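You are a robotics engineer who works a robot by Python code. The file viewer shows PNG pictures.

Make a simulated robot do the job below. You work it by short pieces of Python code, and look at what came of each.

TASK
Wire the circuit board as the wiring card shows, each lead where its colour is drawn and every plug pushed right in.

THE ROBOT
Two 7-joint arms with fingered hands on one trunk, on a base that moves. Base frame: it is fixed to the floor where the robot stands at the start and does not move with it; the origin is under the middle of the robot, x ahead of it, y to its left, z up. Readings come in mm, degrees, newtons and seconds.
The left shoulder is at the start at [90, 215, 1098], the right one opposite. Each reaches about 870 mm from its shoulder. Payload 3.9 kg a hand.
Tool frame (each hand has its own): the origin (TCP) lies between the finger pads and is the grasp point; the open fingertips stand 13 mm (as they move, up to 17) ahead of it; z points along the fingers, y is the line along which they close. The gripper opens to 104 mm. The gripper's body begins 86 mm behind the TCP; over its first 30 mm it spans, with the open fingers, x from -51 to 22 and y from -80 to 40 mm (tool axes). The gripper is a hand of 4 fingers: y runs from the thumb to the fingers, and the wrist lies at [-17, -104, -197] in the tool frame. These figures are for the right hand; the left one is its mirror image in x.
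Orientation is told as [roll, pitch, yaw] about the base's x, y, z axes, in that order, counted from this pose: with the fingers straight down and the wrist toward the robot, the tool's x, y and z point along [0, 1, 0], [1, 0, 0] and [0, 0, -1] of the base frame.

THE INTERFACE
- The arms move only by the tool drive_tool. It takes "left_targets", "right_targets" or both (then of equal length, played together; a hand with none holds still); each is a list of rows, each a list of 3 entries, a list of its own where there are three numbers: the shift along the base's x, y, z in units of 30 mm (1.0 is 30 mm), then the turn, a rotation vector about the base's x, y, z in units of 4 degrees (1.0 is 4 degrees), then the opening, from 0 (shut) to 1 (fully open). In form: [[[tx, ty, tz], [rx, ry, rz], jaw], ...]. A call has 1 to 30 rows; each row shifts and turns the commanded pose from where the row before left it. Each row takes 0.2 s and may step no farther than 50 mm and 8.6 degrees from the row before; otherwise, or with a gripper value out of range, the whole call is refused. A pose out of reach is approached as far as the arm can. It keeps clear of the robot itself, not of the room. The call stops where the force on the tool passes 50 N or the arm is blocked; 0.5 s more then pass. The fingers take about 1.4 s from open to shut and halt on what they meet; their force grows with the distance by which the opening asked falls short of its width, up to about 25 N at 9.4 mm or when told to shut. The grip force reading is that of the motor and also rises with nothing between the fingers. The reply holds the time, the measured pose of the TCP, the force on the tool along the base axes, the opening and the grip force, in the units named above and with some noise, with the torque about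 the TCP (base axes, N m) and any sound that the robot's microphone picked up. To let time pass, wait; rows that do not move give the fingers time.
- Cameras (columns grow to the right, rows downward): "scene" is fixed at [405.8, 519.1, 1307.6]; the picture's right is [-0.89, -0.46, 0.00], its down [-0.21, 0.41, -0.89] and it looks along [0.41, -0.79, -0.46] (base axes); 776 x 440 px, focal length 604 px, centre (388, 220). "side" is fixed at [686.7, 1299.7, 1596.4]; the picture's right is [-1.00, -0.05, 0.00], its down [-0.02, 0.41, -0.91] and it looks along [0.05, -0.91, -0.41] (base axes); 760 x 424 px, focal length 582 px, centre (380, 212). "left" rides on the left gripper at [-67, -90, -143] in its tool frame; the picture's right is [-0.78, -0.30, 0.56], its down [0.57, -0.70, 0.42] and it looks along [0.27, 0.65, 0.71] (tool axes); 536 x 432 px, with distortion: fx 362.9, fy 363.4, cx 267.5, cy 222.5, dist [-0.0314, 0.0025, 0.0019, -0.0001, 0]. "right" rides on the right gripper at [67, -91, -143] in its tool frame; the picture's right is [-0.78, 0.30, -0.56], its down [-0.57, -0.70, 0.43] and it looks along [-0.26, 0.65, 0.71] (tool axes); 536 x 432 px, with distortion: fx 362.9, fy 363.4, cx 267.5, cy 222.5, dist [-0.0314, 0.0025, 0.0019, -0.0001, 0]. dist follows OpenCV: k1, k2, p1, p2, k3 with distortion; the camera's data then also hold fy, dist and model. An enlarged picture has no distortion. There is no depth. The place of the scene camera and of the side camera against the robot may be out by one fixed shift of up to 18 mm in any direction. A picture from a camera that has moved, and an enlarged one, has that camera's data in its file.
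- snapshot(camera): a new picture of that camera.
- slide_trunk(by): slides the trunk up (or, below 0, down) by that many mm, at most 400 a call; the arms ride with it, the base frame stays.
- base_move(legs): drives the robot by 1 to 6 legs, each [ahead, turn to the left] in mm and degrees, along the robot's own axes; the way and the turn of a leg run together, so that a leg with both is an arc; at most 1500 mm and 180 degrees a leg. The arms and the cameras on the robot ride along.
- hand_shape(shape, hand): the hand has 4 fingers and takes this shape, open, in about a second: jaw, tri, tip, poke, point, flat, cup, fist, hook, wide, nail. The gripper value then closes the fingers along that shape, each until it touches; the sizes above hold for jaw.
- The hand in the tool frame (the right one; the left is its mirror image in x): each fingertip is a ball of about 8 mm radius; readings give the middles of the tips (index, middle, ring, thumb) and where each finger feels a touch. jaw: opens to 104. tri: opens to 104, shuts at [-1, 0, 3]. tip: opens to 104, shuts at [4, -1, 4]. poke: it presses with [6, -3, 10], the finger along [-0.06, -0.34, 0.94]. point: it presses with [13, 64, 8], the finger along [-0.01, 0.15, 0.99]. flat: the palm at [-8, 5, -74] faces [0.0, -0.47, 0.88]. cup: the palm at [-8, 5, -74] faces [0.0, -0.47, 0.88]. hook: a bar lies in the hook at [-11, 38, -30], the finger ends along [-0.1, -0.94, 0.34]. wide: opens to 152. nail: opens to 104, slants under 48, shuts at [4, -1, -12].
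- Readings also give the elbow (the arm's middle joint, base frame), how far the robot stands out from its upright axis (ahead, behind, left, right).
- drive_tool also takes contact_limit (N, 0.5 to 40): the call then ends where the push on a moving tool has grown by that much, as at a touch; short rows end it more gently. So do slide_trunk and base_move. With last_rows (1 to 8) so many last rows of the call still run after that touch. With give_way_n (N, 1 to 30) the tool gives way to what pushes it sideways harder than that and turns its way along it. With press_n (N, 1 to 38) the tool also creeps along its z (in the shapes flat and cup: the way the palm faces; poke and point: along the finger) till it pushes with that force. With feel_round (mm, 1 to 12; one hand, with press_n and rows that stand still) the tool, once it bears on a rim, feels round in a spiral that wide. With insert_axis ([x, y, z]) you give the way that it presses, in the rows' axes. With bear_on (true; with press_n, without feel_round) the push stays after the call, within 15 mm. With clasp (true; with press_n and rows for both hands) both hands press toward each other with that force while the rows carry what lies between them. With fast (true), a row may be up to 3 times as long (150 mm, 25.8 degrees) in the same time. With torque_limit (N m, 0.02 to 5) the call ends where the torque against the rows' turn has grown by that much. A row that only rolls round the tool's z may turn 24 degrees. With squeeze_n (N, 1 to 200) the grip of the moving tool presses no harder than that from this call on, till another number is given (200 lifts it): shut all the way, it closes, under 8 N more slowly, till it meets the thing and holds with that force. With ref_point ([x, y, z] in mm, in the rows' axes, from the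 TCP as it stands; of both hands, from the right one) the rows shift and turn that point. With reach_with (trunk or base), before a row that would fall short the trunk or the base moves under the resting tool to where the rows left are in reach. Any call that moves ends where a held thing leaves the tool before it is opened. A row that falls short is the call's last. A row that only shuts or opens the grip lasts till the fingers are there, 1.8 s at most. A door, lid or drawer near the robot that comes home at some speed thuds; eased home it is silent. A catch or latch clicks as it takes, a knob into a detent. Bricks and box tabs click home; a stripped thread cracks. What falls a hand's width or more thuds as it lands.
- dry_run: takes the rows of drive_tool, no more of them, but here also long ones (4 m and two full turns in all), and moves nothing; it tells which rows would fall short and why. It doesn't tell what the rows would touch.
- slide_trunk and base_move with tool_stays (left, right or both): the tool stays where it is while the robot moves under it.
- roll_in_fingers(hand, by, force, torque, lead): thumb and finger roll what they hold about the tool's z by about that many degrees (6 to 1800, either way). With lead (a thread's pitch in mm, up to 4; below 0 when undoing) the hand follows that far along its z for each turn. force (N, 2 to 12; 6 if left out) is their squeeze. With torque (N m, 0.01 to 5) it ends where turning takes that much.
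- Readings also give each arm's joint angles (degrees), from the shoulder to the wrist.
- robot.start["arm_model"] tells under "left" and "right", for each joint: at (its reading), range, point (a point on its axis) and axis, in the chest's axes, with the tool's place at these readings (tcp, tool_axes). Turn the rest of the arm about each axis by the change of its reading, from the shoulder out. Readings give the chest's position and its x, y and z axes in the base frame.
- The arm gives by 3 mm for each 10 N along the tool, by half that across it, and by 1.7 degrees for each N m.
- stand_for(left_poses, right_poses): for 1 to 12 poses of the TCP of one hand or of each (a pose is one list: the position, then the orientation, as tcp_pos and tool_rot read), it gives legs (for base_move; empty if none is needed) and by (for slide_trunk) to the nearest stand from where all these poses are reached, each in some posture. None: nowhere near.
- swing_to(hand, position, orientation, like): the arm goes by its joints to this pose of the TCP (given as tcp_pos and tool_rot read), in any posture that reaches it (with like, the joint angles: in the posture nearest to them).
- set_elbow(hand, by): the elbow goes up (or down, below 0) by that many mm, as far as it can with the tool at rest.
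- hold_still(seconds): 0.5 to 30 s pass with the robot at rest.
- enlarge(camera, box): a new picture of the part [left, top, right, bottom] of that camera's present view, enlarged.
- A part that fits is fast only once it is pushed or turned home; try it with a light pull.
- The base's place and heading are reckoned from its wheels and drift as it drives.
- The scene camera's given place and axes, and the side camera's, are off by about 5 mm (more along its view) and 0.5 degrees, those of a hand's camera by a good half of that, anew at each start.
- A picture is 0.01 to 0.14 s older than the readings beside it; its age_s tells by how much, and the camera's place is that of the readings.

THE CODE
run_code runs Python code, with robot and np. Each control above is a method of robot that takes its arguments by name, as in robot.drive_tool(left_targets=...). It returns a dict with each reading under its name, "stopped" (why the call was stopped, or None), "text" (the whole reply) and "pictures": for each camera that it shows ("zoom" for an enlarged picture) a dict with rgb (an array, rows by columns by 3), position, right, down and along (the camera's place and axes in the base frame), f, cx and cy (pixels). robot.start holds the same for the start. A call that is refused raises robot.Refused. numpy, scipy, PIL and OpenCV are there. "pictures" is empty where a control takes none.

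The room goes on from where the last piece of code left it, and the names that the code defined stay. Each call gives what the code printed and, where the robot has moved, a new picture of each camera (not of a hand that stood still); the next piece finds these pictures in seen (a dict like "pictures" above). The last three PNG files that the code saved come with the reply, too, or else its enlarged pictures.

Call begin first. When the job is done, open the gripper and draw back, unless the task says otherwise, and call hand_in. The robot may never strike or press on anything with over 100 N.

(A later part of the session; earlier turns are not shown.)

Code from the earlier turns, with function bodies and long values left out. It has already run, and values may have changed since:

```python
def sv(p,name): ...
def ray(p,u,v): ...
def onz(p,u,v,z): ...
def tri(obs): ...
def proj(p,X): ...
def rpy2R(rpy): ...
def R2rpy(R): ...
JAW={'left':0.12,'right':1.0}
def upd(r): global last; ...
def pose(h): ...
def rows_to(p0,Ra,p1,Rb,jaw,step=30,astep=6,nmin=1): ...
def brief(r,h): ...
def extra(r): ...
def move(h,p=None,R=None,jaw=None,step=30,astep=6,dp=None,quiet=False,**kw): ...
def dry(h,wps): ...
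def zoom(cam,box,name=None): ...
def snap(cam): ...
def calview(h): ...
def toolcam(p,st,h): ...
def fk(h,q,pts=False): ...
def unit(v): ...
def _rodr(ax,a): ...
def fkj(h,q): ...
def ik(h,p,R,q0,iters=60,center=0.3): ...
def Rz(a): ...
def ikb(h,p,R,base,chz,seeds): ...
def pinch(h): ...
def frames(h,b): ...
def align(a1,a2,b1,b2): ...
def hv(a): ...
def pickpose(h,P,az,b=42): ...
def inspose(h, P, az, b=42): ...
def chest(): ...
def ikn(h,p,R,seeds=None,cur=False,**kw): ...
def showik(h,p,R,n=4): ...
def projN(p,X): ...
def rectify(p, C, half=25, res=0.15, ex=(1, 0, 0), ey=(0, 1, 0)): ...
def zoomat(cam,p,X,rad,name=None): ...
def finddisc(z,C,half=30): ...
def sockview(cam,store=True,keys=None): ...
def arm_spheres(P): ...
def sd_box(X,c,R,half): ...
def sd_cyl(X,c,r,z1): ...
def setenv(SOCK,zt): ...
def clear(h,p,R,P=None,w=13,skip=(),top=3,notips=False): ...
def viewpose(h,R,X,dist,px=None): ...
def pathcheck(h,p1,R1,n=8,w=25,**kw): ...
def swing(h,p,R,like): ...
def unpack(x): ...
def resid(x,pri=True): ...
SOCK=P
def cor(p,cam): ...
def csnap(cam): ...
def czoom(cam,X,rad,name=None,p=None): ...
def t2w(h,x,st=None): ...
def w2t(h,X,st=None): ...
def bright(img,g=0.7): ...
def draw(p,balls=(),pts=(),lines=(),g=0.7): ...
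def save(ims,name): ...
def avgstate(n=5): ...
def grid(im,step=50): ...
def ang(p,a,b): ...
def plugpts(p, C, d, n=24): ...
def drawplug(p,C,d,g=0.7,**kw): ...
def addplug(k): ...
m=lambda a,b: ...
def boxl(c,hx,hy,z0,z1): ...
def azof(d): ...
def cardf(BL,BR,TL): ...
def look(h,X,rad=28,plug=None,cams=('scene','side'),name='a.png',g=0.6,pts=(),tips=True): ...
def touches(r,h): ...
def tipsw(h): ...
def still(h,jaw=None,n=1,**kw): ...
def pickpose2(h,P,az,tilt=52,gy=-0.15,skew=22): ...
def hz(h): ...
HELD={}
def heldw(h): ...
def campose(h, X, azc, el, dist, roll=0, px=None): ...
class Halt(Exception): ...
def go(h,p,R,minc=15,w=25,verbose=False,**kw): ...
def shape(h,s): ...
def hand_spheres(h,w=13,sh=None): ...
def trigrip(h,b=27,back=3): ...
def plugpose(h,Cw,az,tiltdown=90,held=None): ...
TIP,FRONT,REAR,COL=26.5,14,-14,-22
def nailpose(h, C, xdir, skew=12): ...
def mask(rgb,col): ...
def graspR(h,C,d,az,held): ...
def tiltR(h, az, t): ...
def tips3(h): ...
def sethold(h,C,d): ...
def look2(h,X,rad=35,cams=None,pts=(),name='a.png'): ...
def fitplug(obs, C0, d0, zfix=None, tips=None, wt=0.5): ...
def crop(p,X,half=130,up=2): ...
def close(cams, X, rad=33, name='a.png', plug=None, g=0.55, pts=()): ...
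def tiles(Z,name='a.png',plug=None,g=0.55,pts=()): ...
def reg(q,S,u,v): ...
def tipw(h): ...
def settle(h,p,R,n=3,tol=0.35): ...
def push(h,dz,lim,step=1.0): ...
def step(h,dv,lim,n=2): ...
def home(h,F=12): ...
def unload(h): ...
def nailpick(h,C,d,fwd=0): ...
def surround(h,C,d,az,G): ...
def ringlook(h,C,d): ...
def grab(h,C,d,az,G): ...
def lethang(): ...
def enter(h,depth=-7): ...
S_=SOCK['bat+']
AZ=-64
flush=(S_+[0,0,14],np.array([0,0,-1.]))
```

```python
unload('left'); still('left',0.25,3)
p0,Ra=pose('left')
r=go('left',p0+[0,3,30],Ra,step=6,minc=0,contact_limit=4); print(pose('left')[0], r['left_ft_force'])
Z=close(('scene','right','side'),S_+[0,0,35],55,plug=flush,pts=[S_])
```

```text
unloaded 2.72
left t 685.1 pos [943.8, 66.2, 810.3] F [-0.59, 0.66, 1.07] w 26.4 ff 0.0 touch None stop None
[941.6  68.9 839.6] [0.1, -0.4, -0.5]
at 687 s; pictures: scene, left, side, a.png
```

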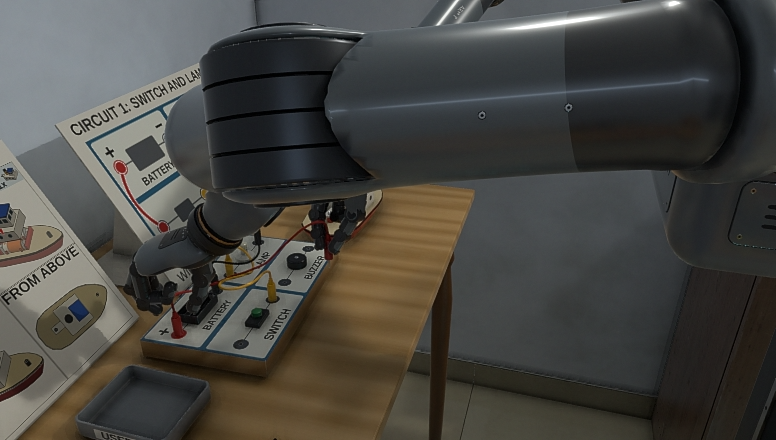

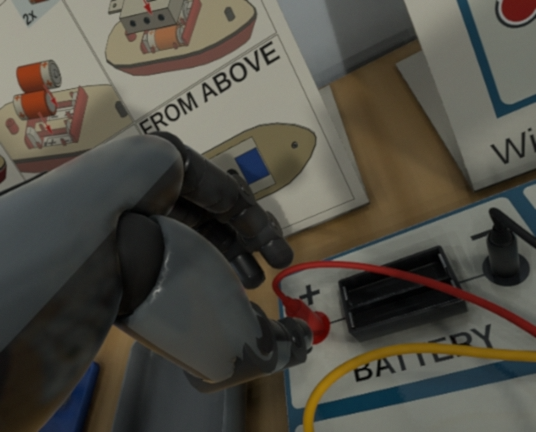

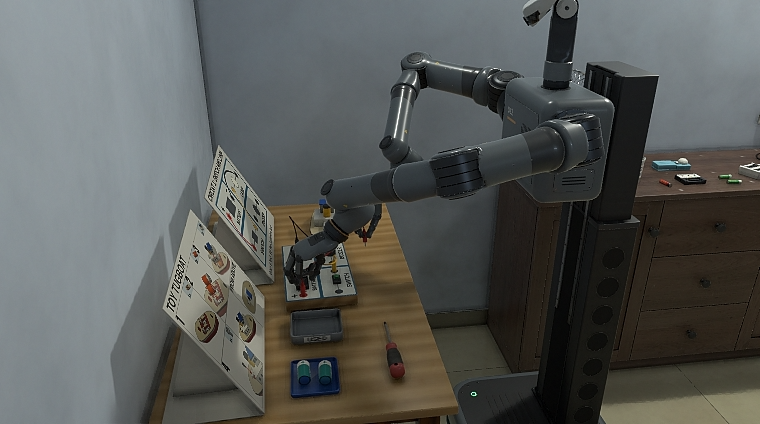

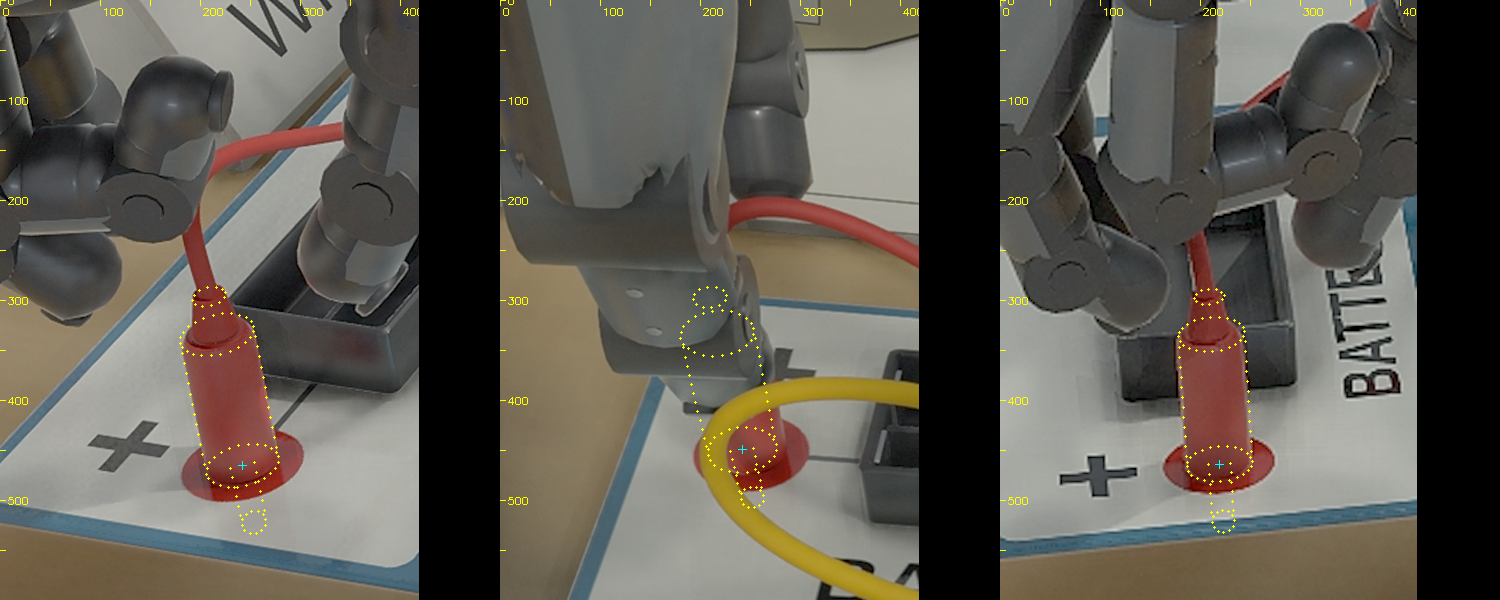

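```python
r=go('left',p0+[-10,25,70],Ra,step=10,minc=0,contact_limit=4); print(pose('left')[0], r['left_ft_force'])
r=go('left',p0+[-25,50,110],Ra,step=12,minc=0,contact_limit=4); print(pose('left')[0], r['left_ft_force'])
addplug('bat+')
go('left',np.array([850,110,1010.]),tiltR('left',-80,8))
go('left',np.array([740,130,1060.]),tiltR('left',-70,0))
print(pose('left')[0])
```

```text
[936.2  91.1 883.1] [0.5, -0.4, 0.8]
[917.4 116.5 918.6] [0.0, -0.1, 0.2]
[ 736.2  130.7 1059.5]
at 694 s; pictures: scene, left, side
```

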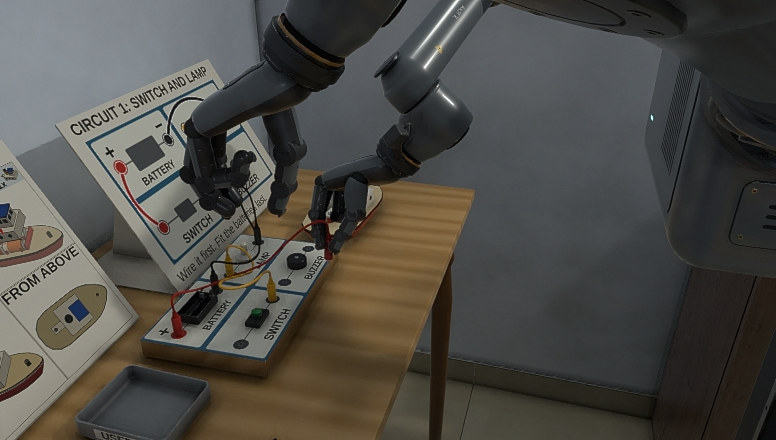

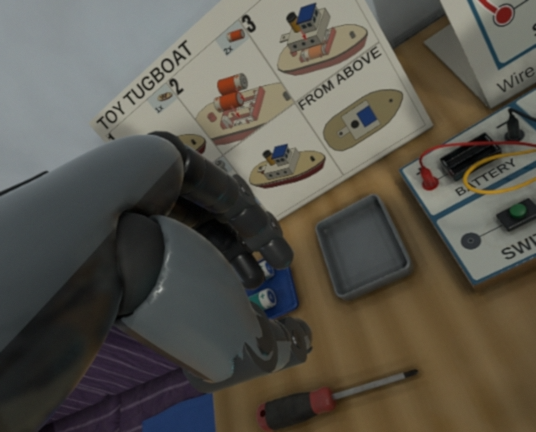

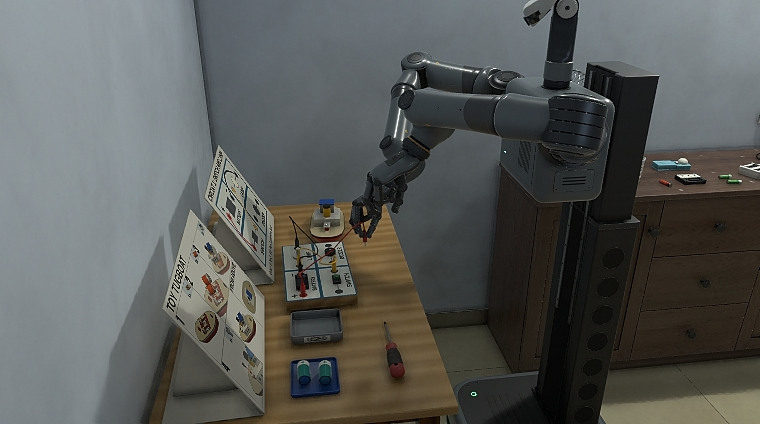

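```python
S_=SOCK['swL']
for AZ in (80,90,100,110):
    p,R=plugpose('right',S_+[0,0,14],AZ)
    p2,R2=plugpose('right',S_+[0,0,28.5+14],AZ)
    print(AZ,p.round(1),clear('right',p,R,w=12)[:4] if True else None, dry('right',[(p2+[-15,-10,55],R2),(p2,R2),(p,R)])['text'].split('\n')[0])
Z=close(('scene','side','right'),np.array([870,0,840.]),130,pts=[S_])
```

```text
80 [858.8  48.6 812.5] [(8.8, 'board', 'mid'), (11.1, 'sw', 'mid'), (37.0, 'PswR', 'ring')] every row is in reach
90 [858.9  48.7 812.5] [(8.8, 'board', 'mid'), (13.4, 'sw', 'mid'), (38.6, 'PswR', 'ring')] every row is in reach
100 [858.9  48.9 812.5] [(8.8, 'board', 'mid'), (16.5, 'sw', 'mid'), (38.7, 'table', 'mid')] every row is in reach
110 [859.   49.  812.5] [(8.8, 'board', 'mid'), (19.7, 'sw', 'mid'), (38.7, 'table', 'mid')] every row is in reach
at 694 s; pictures: scene, side, a.png
```

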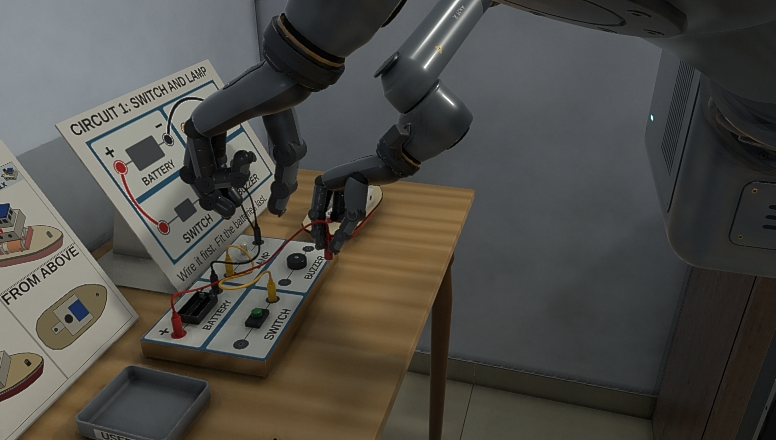

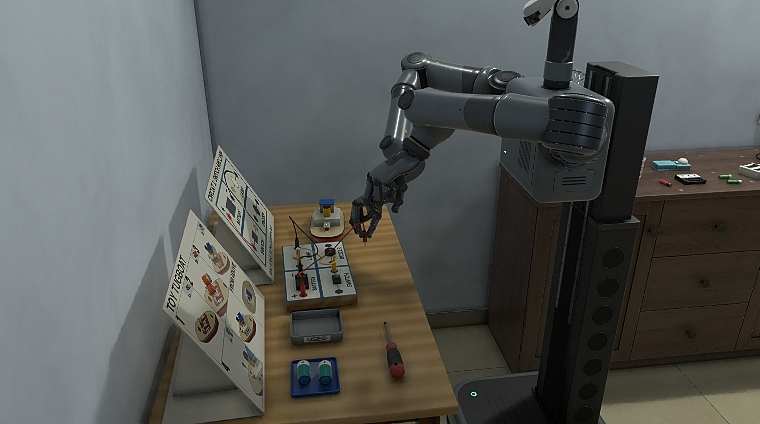

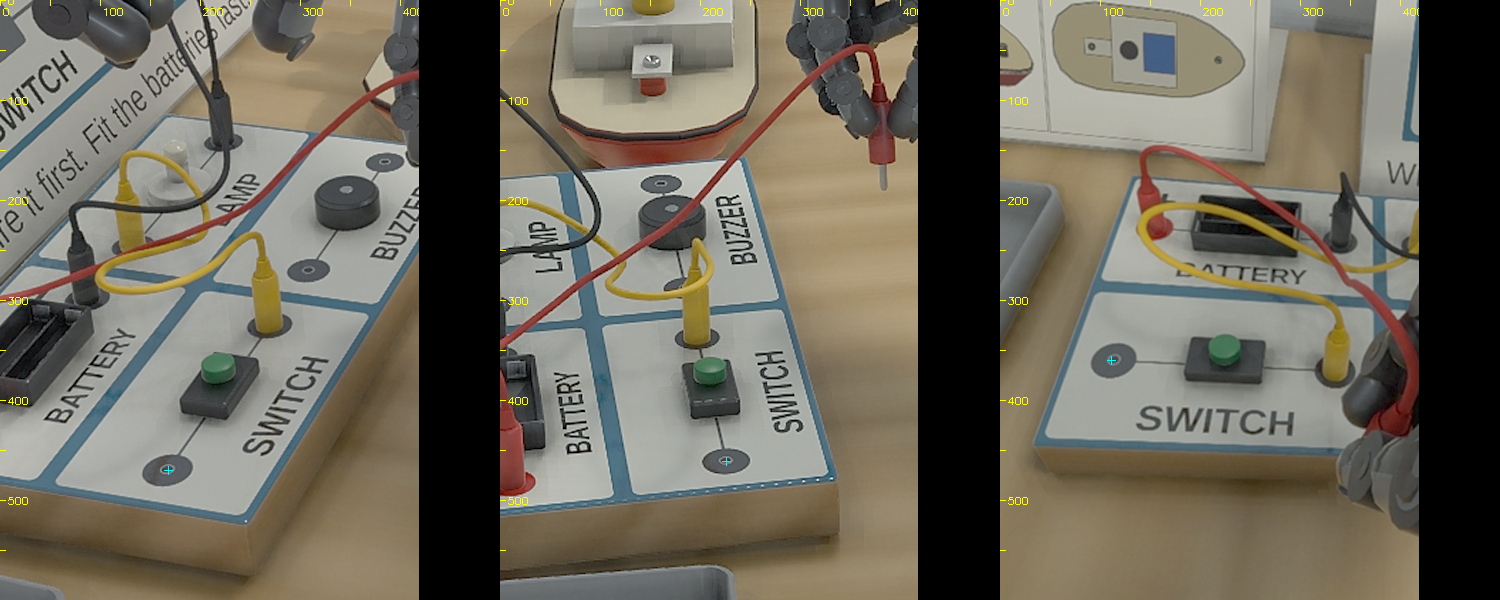

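```python
AZ=100
p,R=plugpose('right',S_+[0,0,28.5+14],AZ)
r=go('right',p+[-15,-10,55],R,step=12,contact_limit=4); print(r['right_ft_force'],r['right_width'],r['right_finger_force'])
r=go('right',p,R,step=8,minc=5,contact_limit=3); print(r['right_ft_force'],r['right_width'],r['right_finger_force'])
still('right',n=2)
C,d=heldw('right'); print(C,d,tipw('right')-S_)
Z=close(('scene','side','left'),S_+[0,0,30],40,pts=[S_],plug=(C,d))
```

```text
[0.8, -0.3, -0.2] 1.1 8.4
[0.0, 0.5, 0.0] 1.1 8.1
right t 703.4 pos [858.4, 47.5, 840.3] F [0.01, 0.18, -0.2] w 1.1 ff 8.2 touch [[4.5, 3.2, 2.8], [-6.9, 3.3, 5.1], None, [-0.5, -4.9, 3.3]] stop None
[857.63  47.7  832.12] [-0.01  0.   -1.  ] [-0.78 -1.28 13.32]
at 703 s; pictures: scene, right, side, a.png
```

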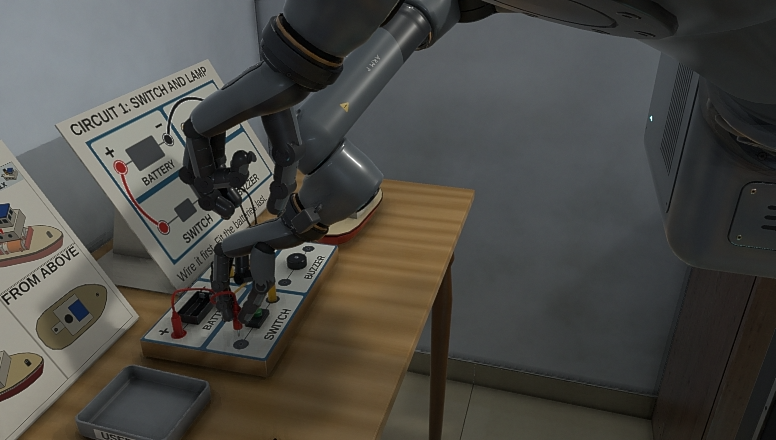

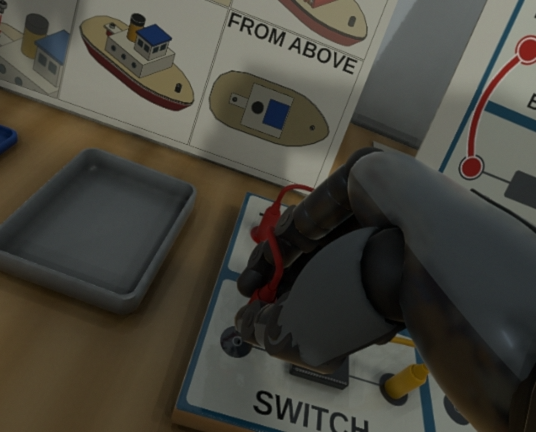

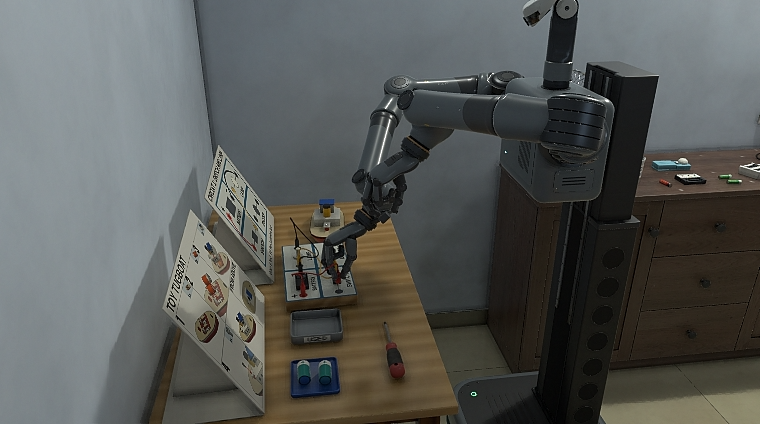

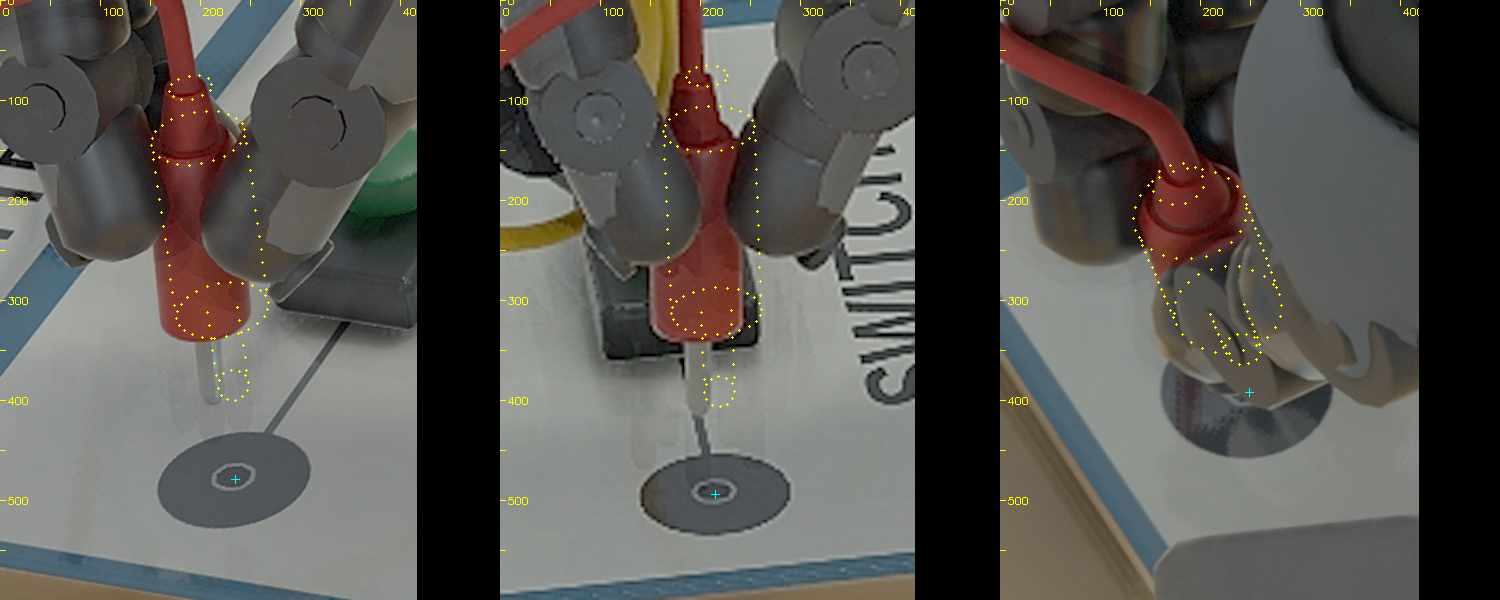

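```python
a=reg(Z['scene'],S_,234,477); b=reg(Z['side'],S_,214,491)
obs=[(a,211,390,TIP),(a,205,315,FRONT),(a,186,86,COL),(b,200,402,TIP),(b,197,318,FRONT),(b,192,80,COL)]
C,d=fitplug(obs,C,d,tips=tips3('right'),wt=0.3)
sethold('right',C,d); print(tipw('right')-S_)
p,R=plugpose('right',S_+[0,0,28.5+5],AZ)
r=go('right',p,R,step=4,minc=3,contact_limit=3); still('right',n=3)
C,d=heldw('right'); print(C,d,tipw('right')-S_)
Z=close(('scene','side'),S_+[0,0,22],32,pts=[S_],plug=(C,d))
```

```text
fit [859.63  47.91 830.91] [ 0.01  0.05 -1.  ] az 82.2 res [0.27 0.08 0.16 0.21 0.12 0.33] [-0.48  0.06  0.69]
held right (array([-3.  ,  0.42,  8.98]), array([-0.29, -0.08,  0.95]))
[ 1.61  0.3  12.15]
right t 704.8 pos [859.0, 49.6, 833.0] F [0.32, 0.08, 0.12] w 1.1 ff 9.2 touch [[3.9, 3.0, 2.6], [-7.0, 3.1, 5.3], None, [-1.2, -4.8, 3.3]] stop None
[860.2   49.57 823.59] [ 0.  0. -1.] [2.07 0.6  4.8 ]
at 705 s; pictures: scene, right, side, a.png
```

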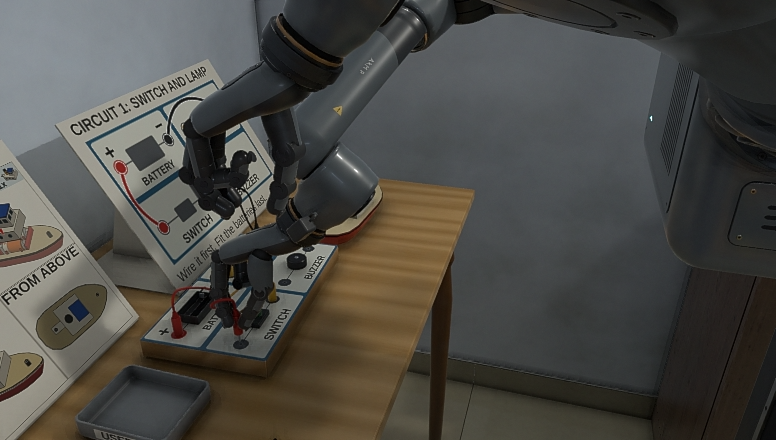

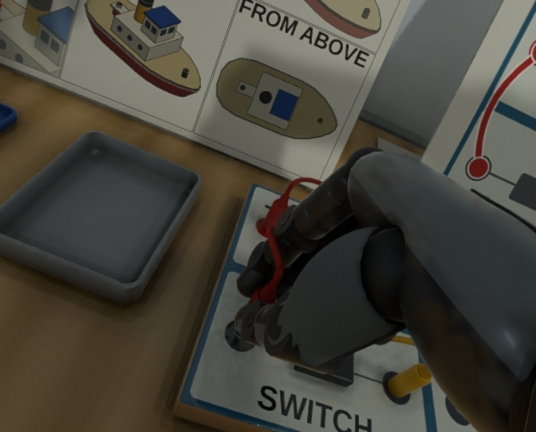

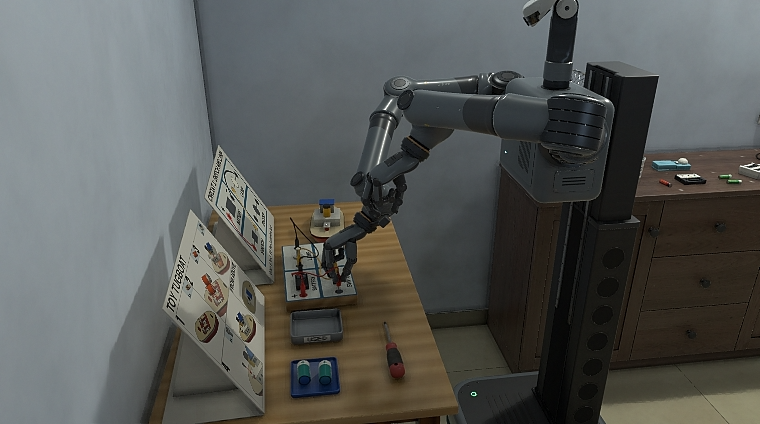

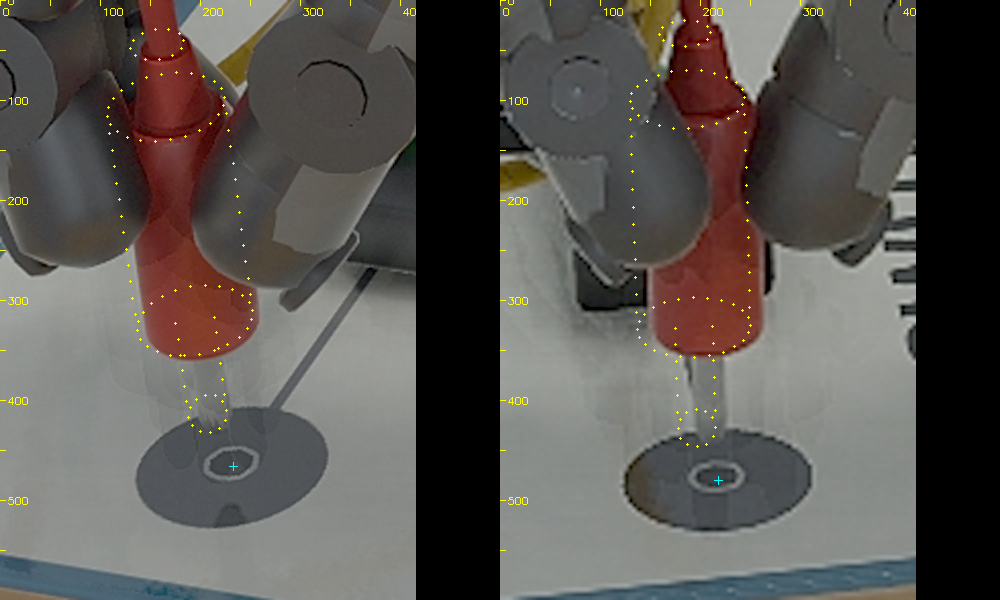

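```python
sethold('right',C+[-0.7,0,0],d)
ok=enter('right'); print(ok)
C,d=heldw('right'); Z=close(('scene','side'),S_+[0,0,16],28,pts=[S_],plug=(C,d))
```

```text
held right (array([-2.88, -0.27,  8.96]), array([-0.29, -0.08,  0.95]))
tip [1.1 0.9 2.3] F [-0.5, -1.0, 0.5] | 
tip [ 1.  -0.4  3.3] F [-0.1, -0.1, -0.1] | 
tip [-1.9 -0.6  1.5] F [-0.2, -0.1, -1.0] | 
tip [-1.2 -1.2  0.2] F [0.0, -0.1, 0.6] | 
tip [-0.5  0.7  1. ] F [0.0, -0.5, -0.4] | 
tip [-0.7  0.4 -0.1] F [0.6, -1.0, 0.1] | 
tip [ 0.5  0.8 -2.6] F [0.3, 0.6, -0.2] | 
tip [ 0.6 -1.3 -4.3] F [0.6, 0.8, 0.9] | 
tip [-0.5  0.2 -5.7] F [1.2, -0.1, 2.3] | 
tip [-0.6 -0.7 -8.4] F [-0.7, 0.0, 1.7] | 
True
at 712 s; pictures: scene, right, side, a.png
```

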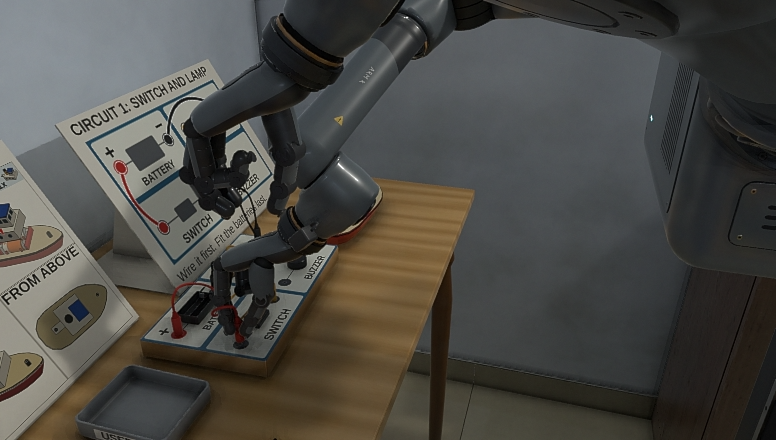

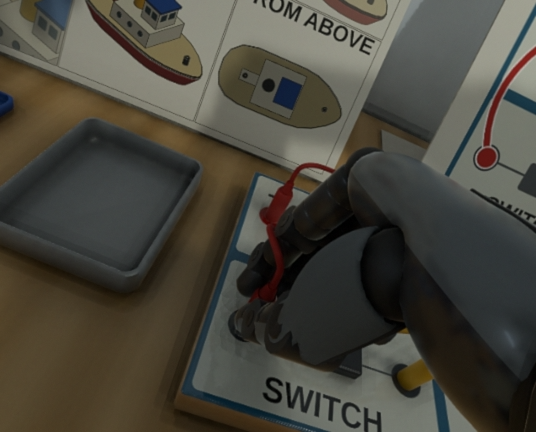

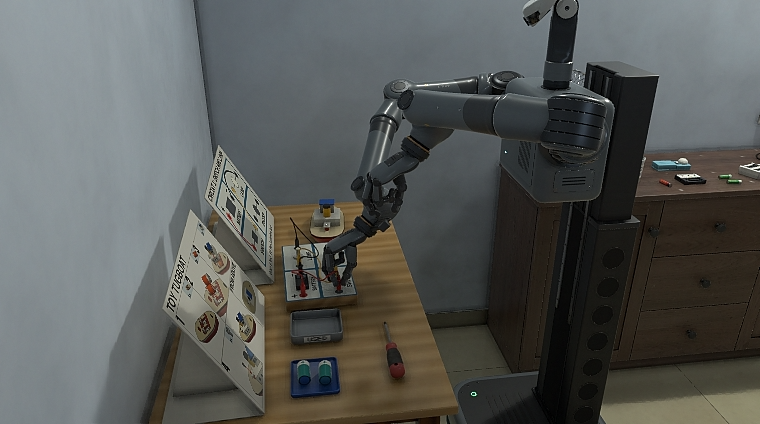

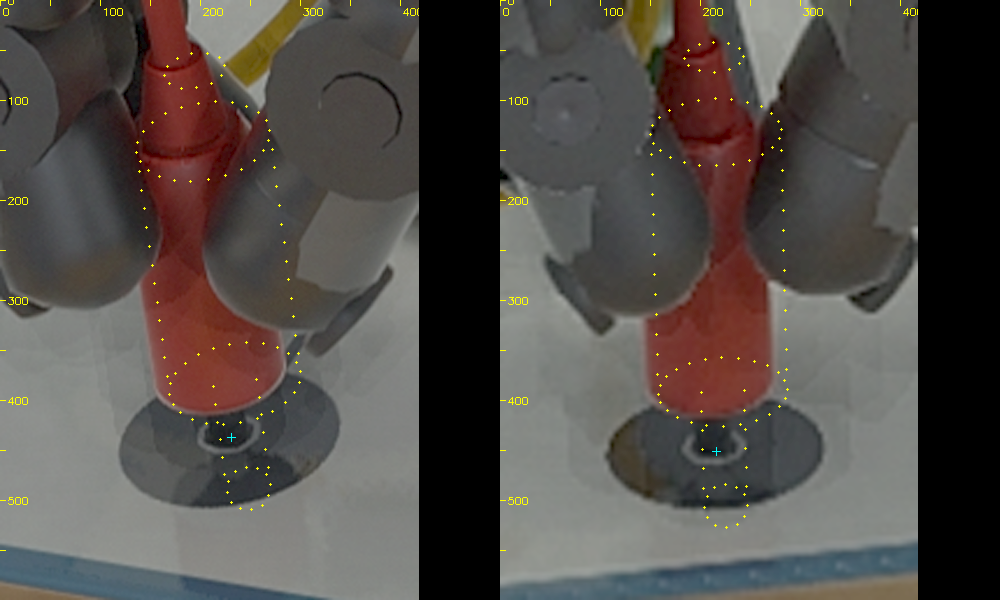

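```python
home('right',13)
flush=(S_+[0,0,14],np.array([0,0,-1.])); Z=close(('scene','side'),S_+[0,0,14],26,plug=flush,pts=[S_])
```

```text
[ 0.2 -1.  -9.1] [0.35, 0.24, 3.46] 
[  0.2  -0.3 -10.6] [0.05, -0.53, 5.28] 
[-0.  -0.6 -9.6] [-0.44, -0.44, 7.31] 
[  1.3  -0.5 -13.5] [-0.76, -0.71, 5.58] 
[ -0.5  -0.  -15.3] [-0.13, -1.2, 7.62] 
[ -0.5   0.2 -15.5] [-0.56, -1.54, 10.05] 
[ -0.5   0.2 -15.7] [-0.37, -1.57, 11.53] 
[  1.3   0.8 -15.7] [-0.55, -1.97, 13.06]
at 722 s; pictures: scene, right, side, a.png
```

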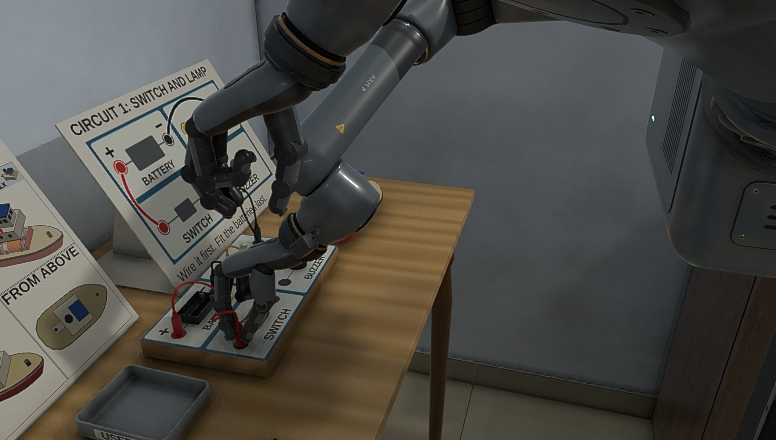

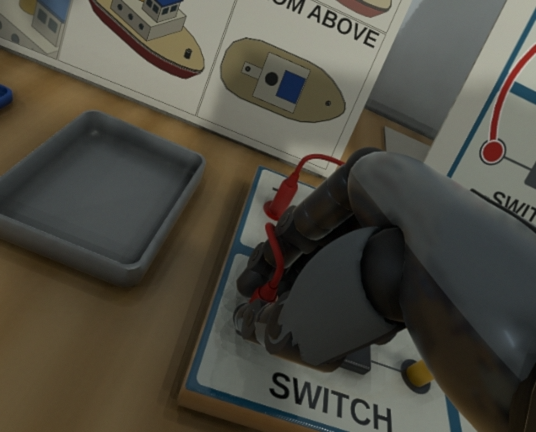

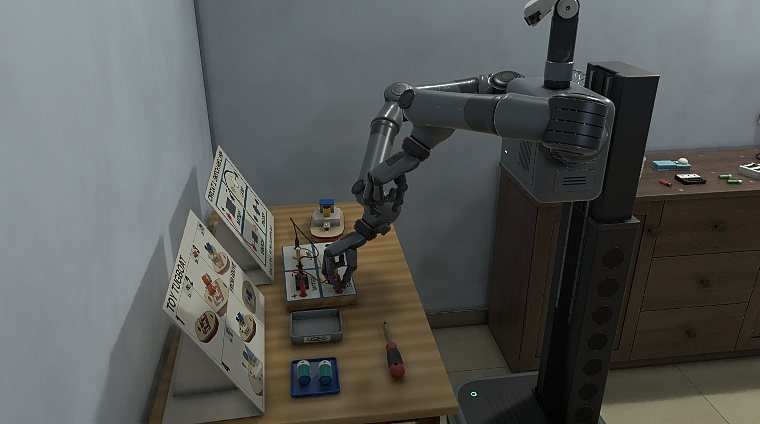

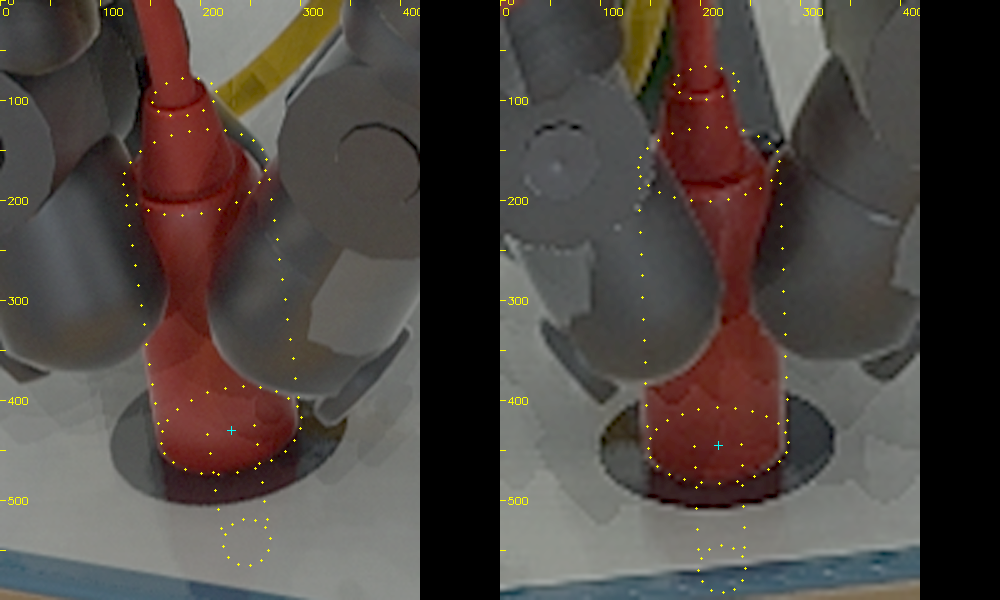

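```python
unload('right'); still('right',0.25,3)
p0,Ra=pose('right')
r=go('right',p0+[0,-3,30],Ra,step=6,minc=0,contact_limit=4); print(pose('right')[0], r['right_ft_force'])
Z=close(('scene','side','left'),S_+[20,0,45],75,plug=flush,pts=[S_])
```

```text
unloaded 0.97
right t 727.7 pos [857.8, 49.0, 812.9] F [-0.26, -0.26, -0.01] w 28.1 ff 0.1 touch None stop None
[857.8  46.4 843.1] [0.4, 0.2, 1.1]
at 729 s; pictures: scene, right, side, a.png
```

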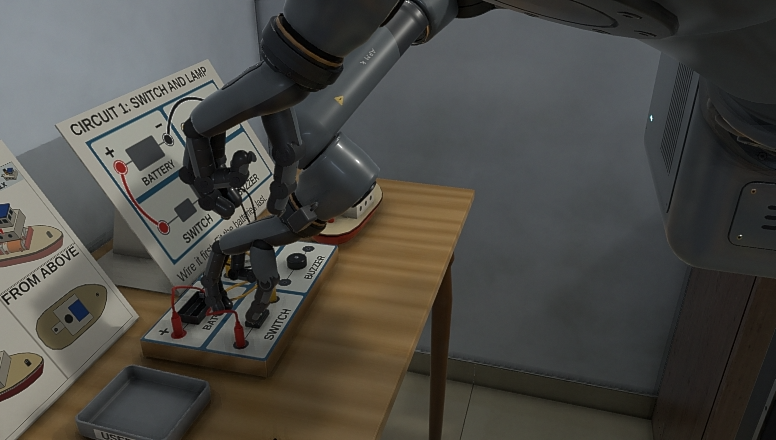

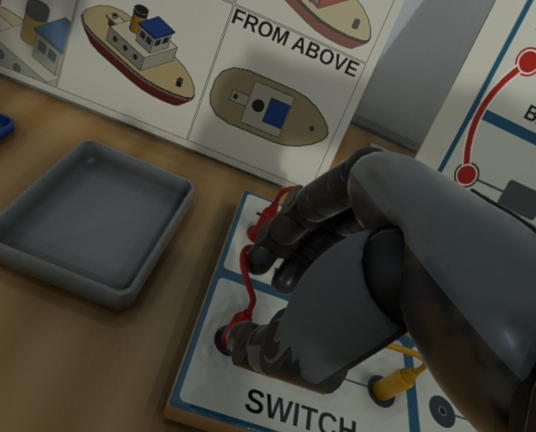

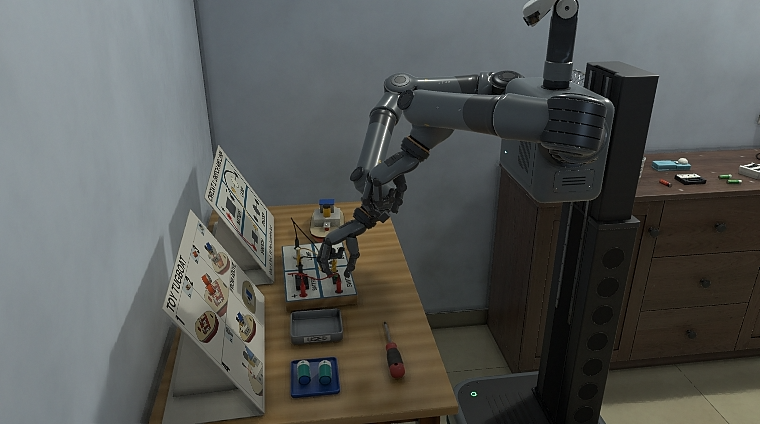

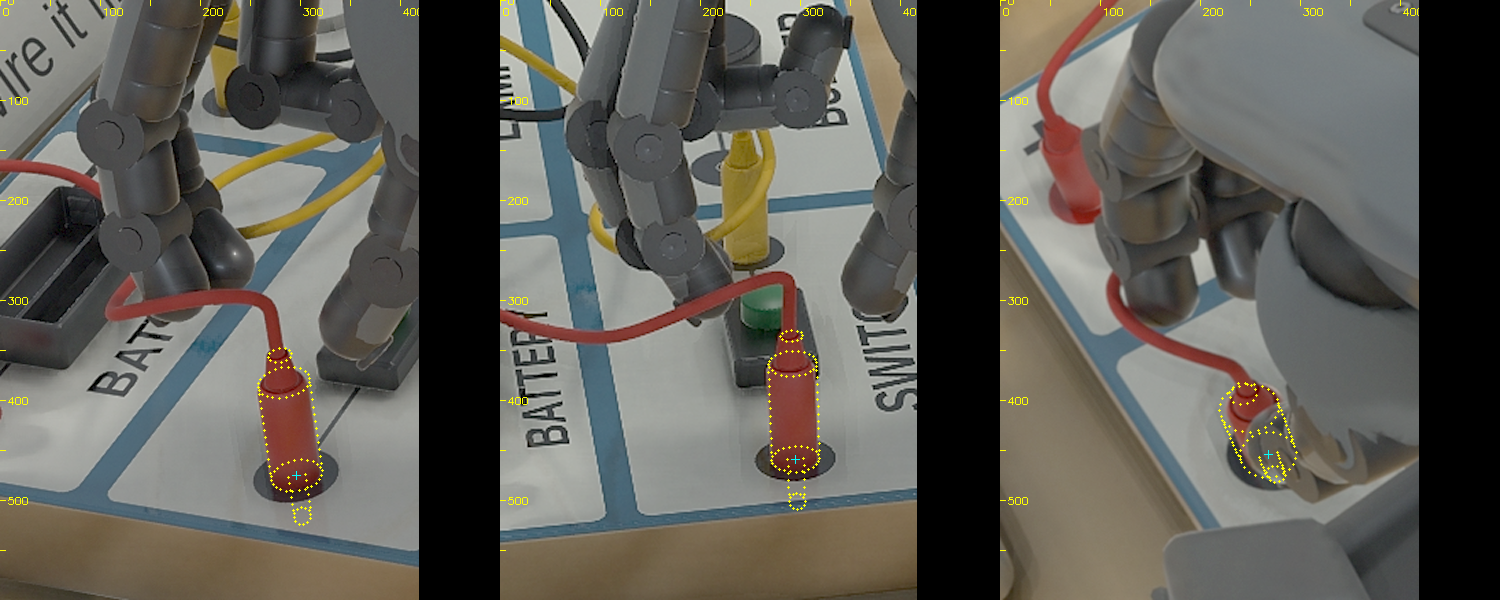

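```python
r=go('right',p0+[-6,-6,60],Ra,step=6,minc=0,contact_limit=3); print(pose('right')[0], r['right_ft_force'])
r=go('right',p0+[-14,-12,90],Ra,step=6,minc=0,contact_limit=3); print(pose('right')[0], r['right_ft_force'])
Z=close(('scene','side','left'),S_+[30,-20,60],110,plug=flush,pts=[S_])
```

```text
[852.5  42.7 873.1] [-0.3, 0.9, -0.4]
[843.8  34.3 903.2] [-0.1, 0.3, 0.4]
at 733 s; pictures: scene, right, side, a.png
```

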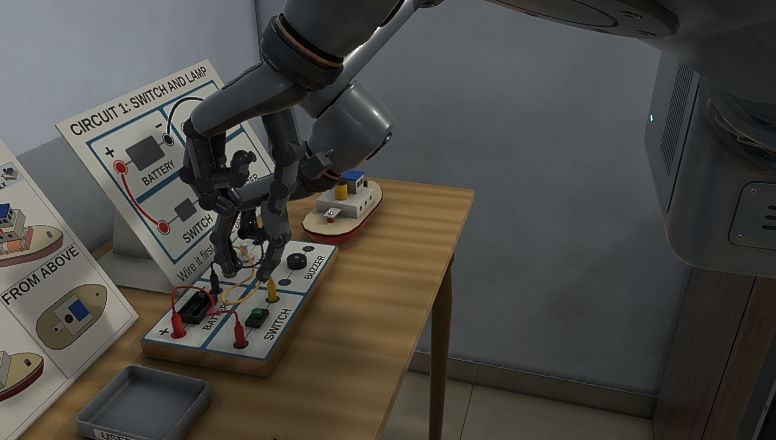

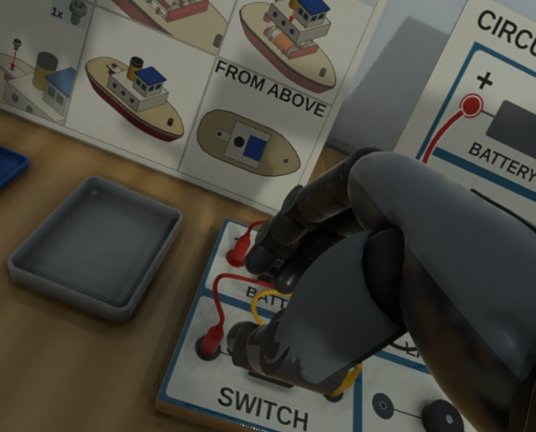

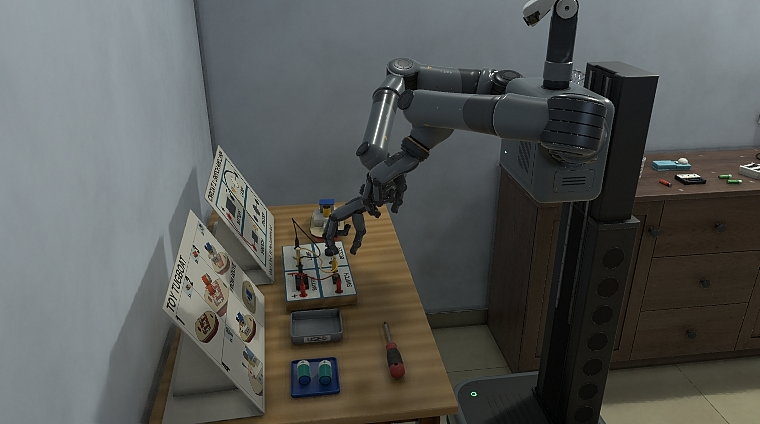

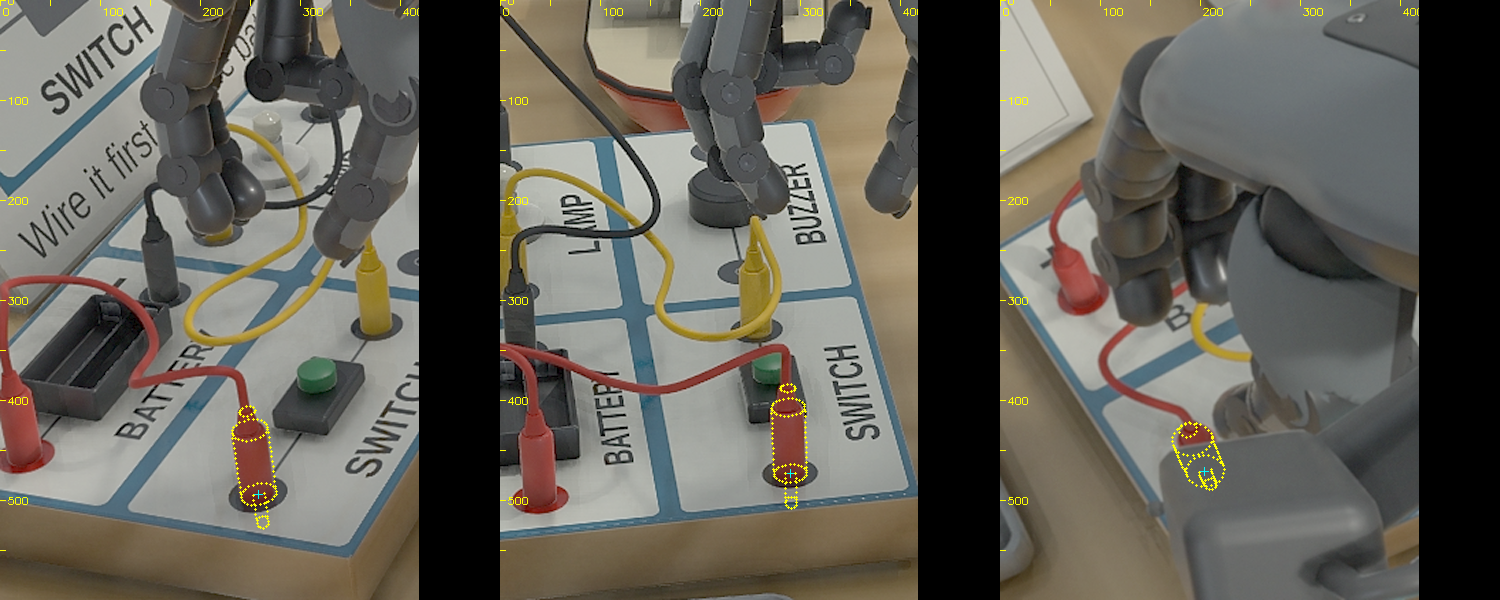

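```python
addplug('swL')
r=go('right',np.array([800,-30,930.]),Ra,step=12,minc=5,contact_limit=4)
r=go('right',np.array([770,-170,960.]),tiltR('right',85,20))
go('left',np.array([690,200,1060.]),tiltR('left',-70,0))
still('left',1.0,3); still('right',1.0,3)
Z=close(('scene','side','right'),np.array([925,-50,820.]),190)
```

```text
left t 744.7 pos [691.3, 200.9, 1061.4] F [0.01, 0.06, 0.01] w 97.0 ff 0.2 touch None stop None
right t 750.4 pos [767.8, -168.0, 960.0] F [-0.07, -0.01, -0.04] w 97.2 ff 0.1 touch None stop None
at 751 s; pictures: scene, right, left, side, a.png
```

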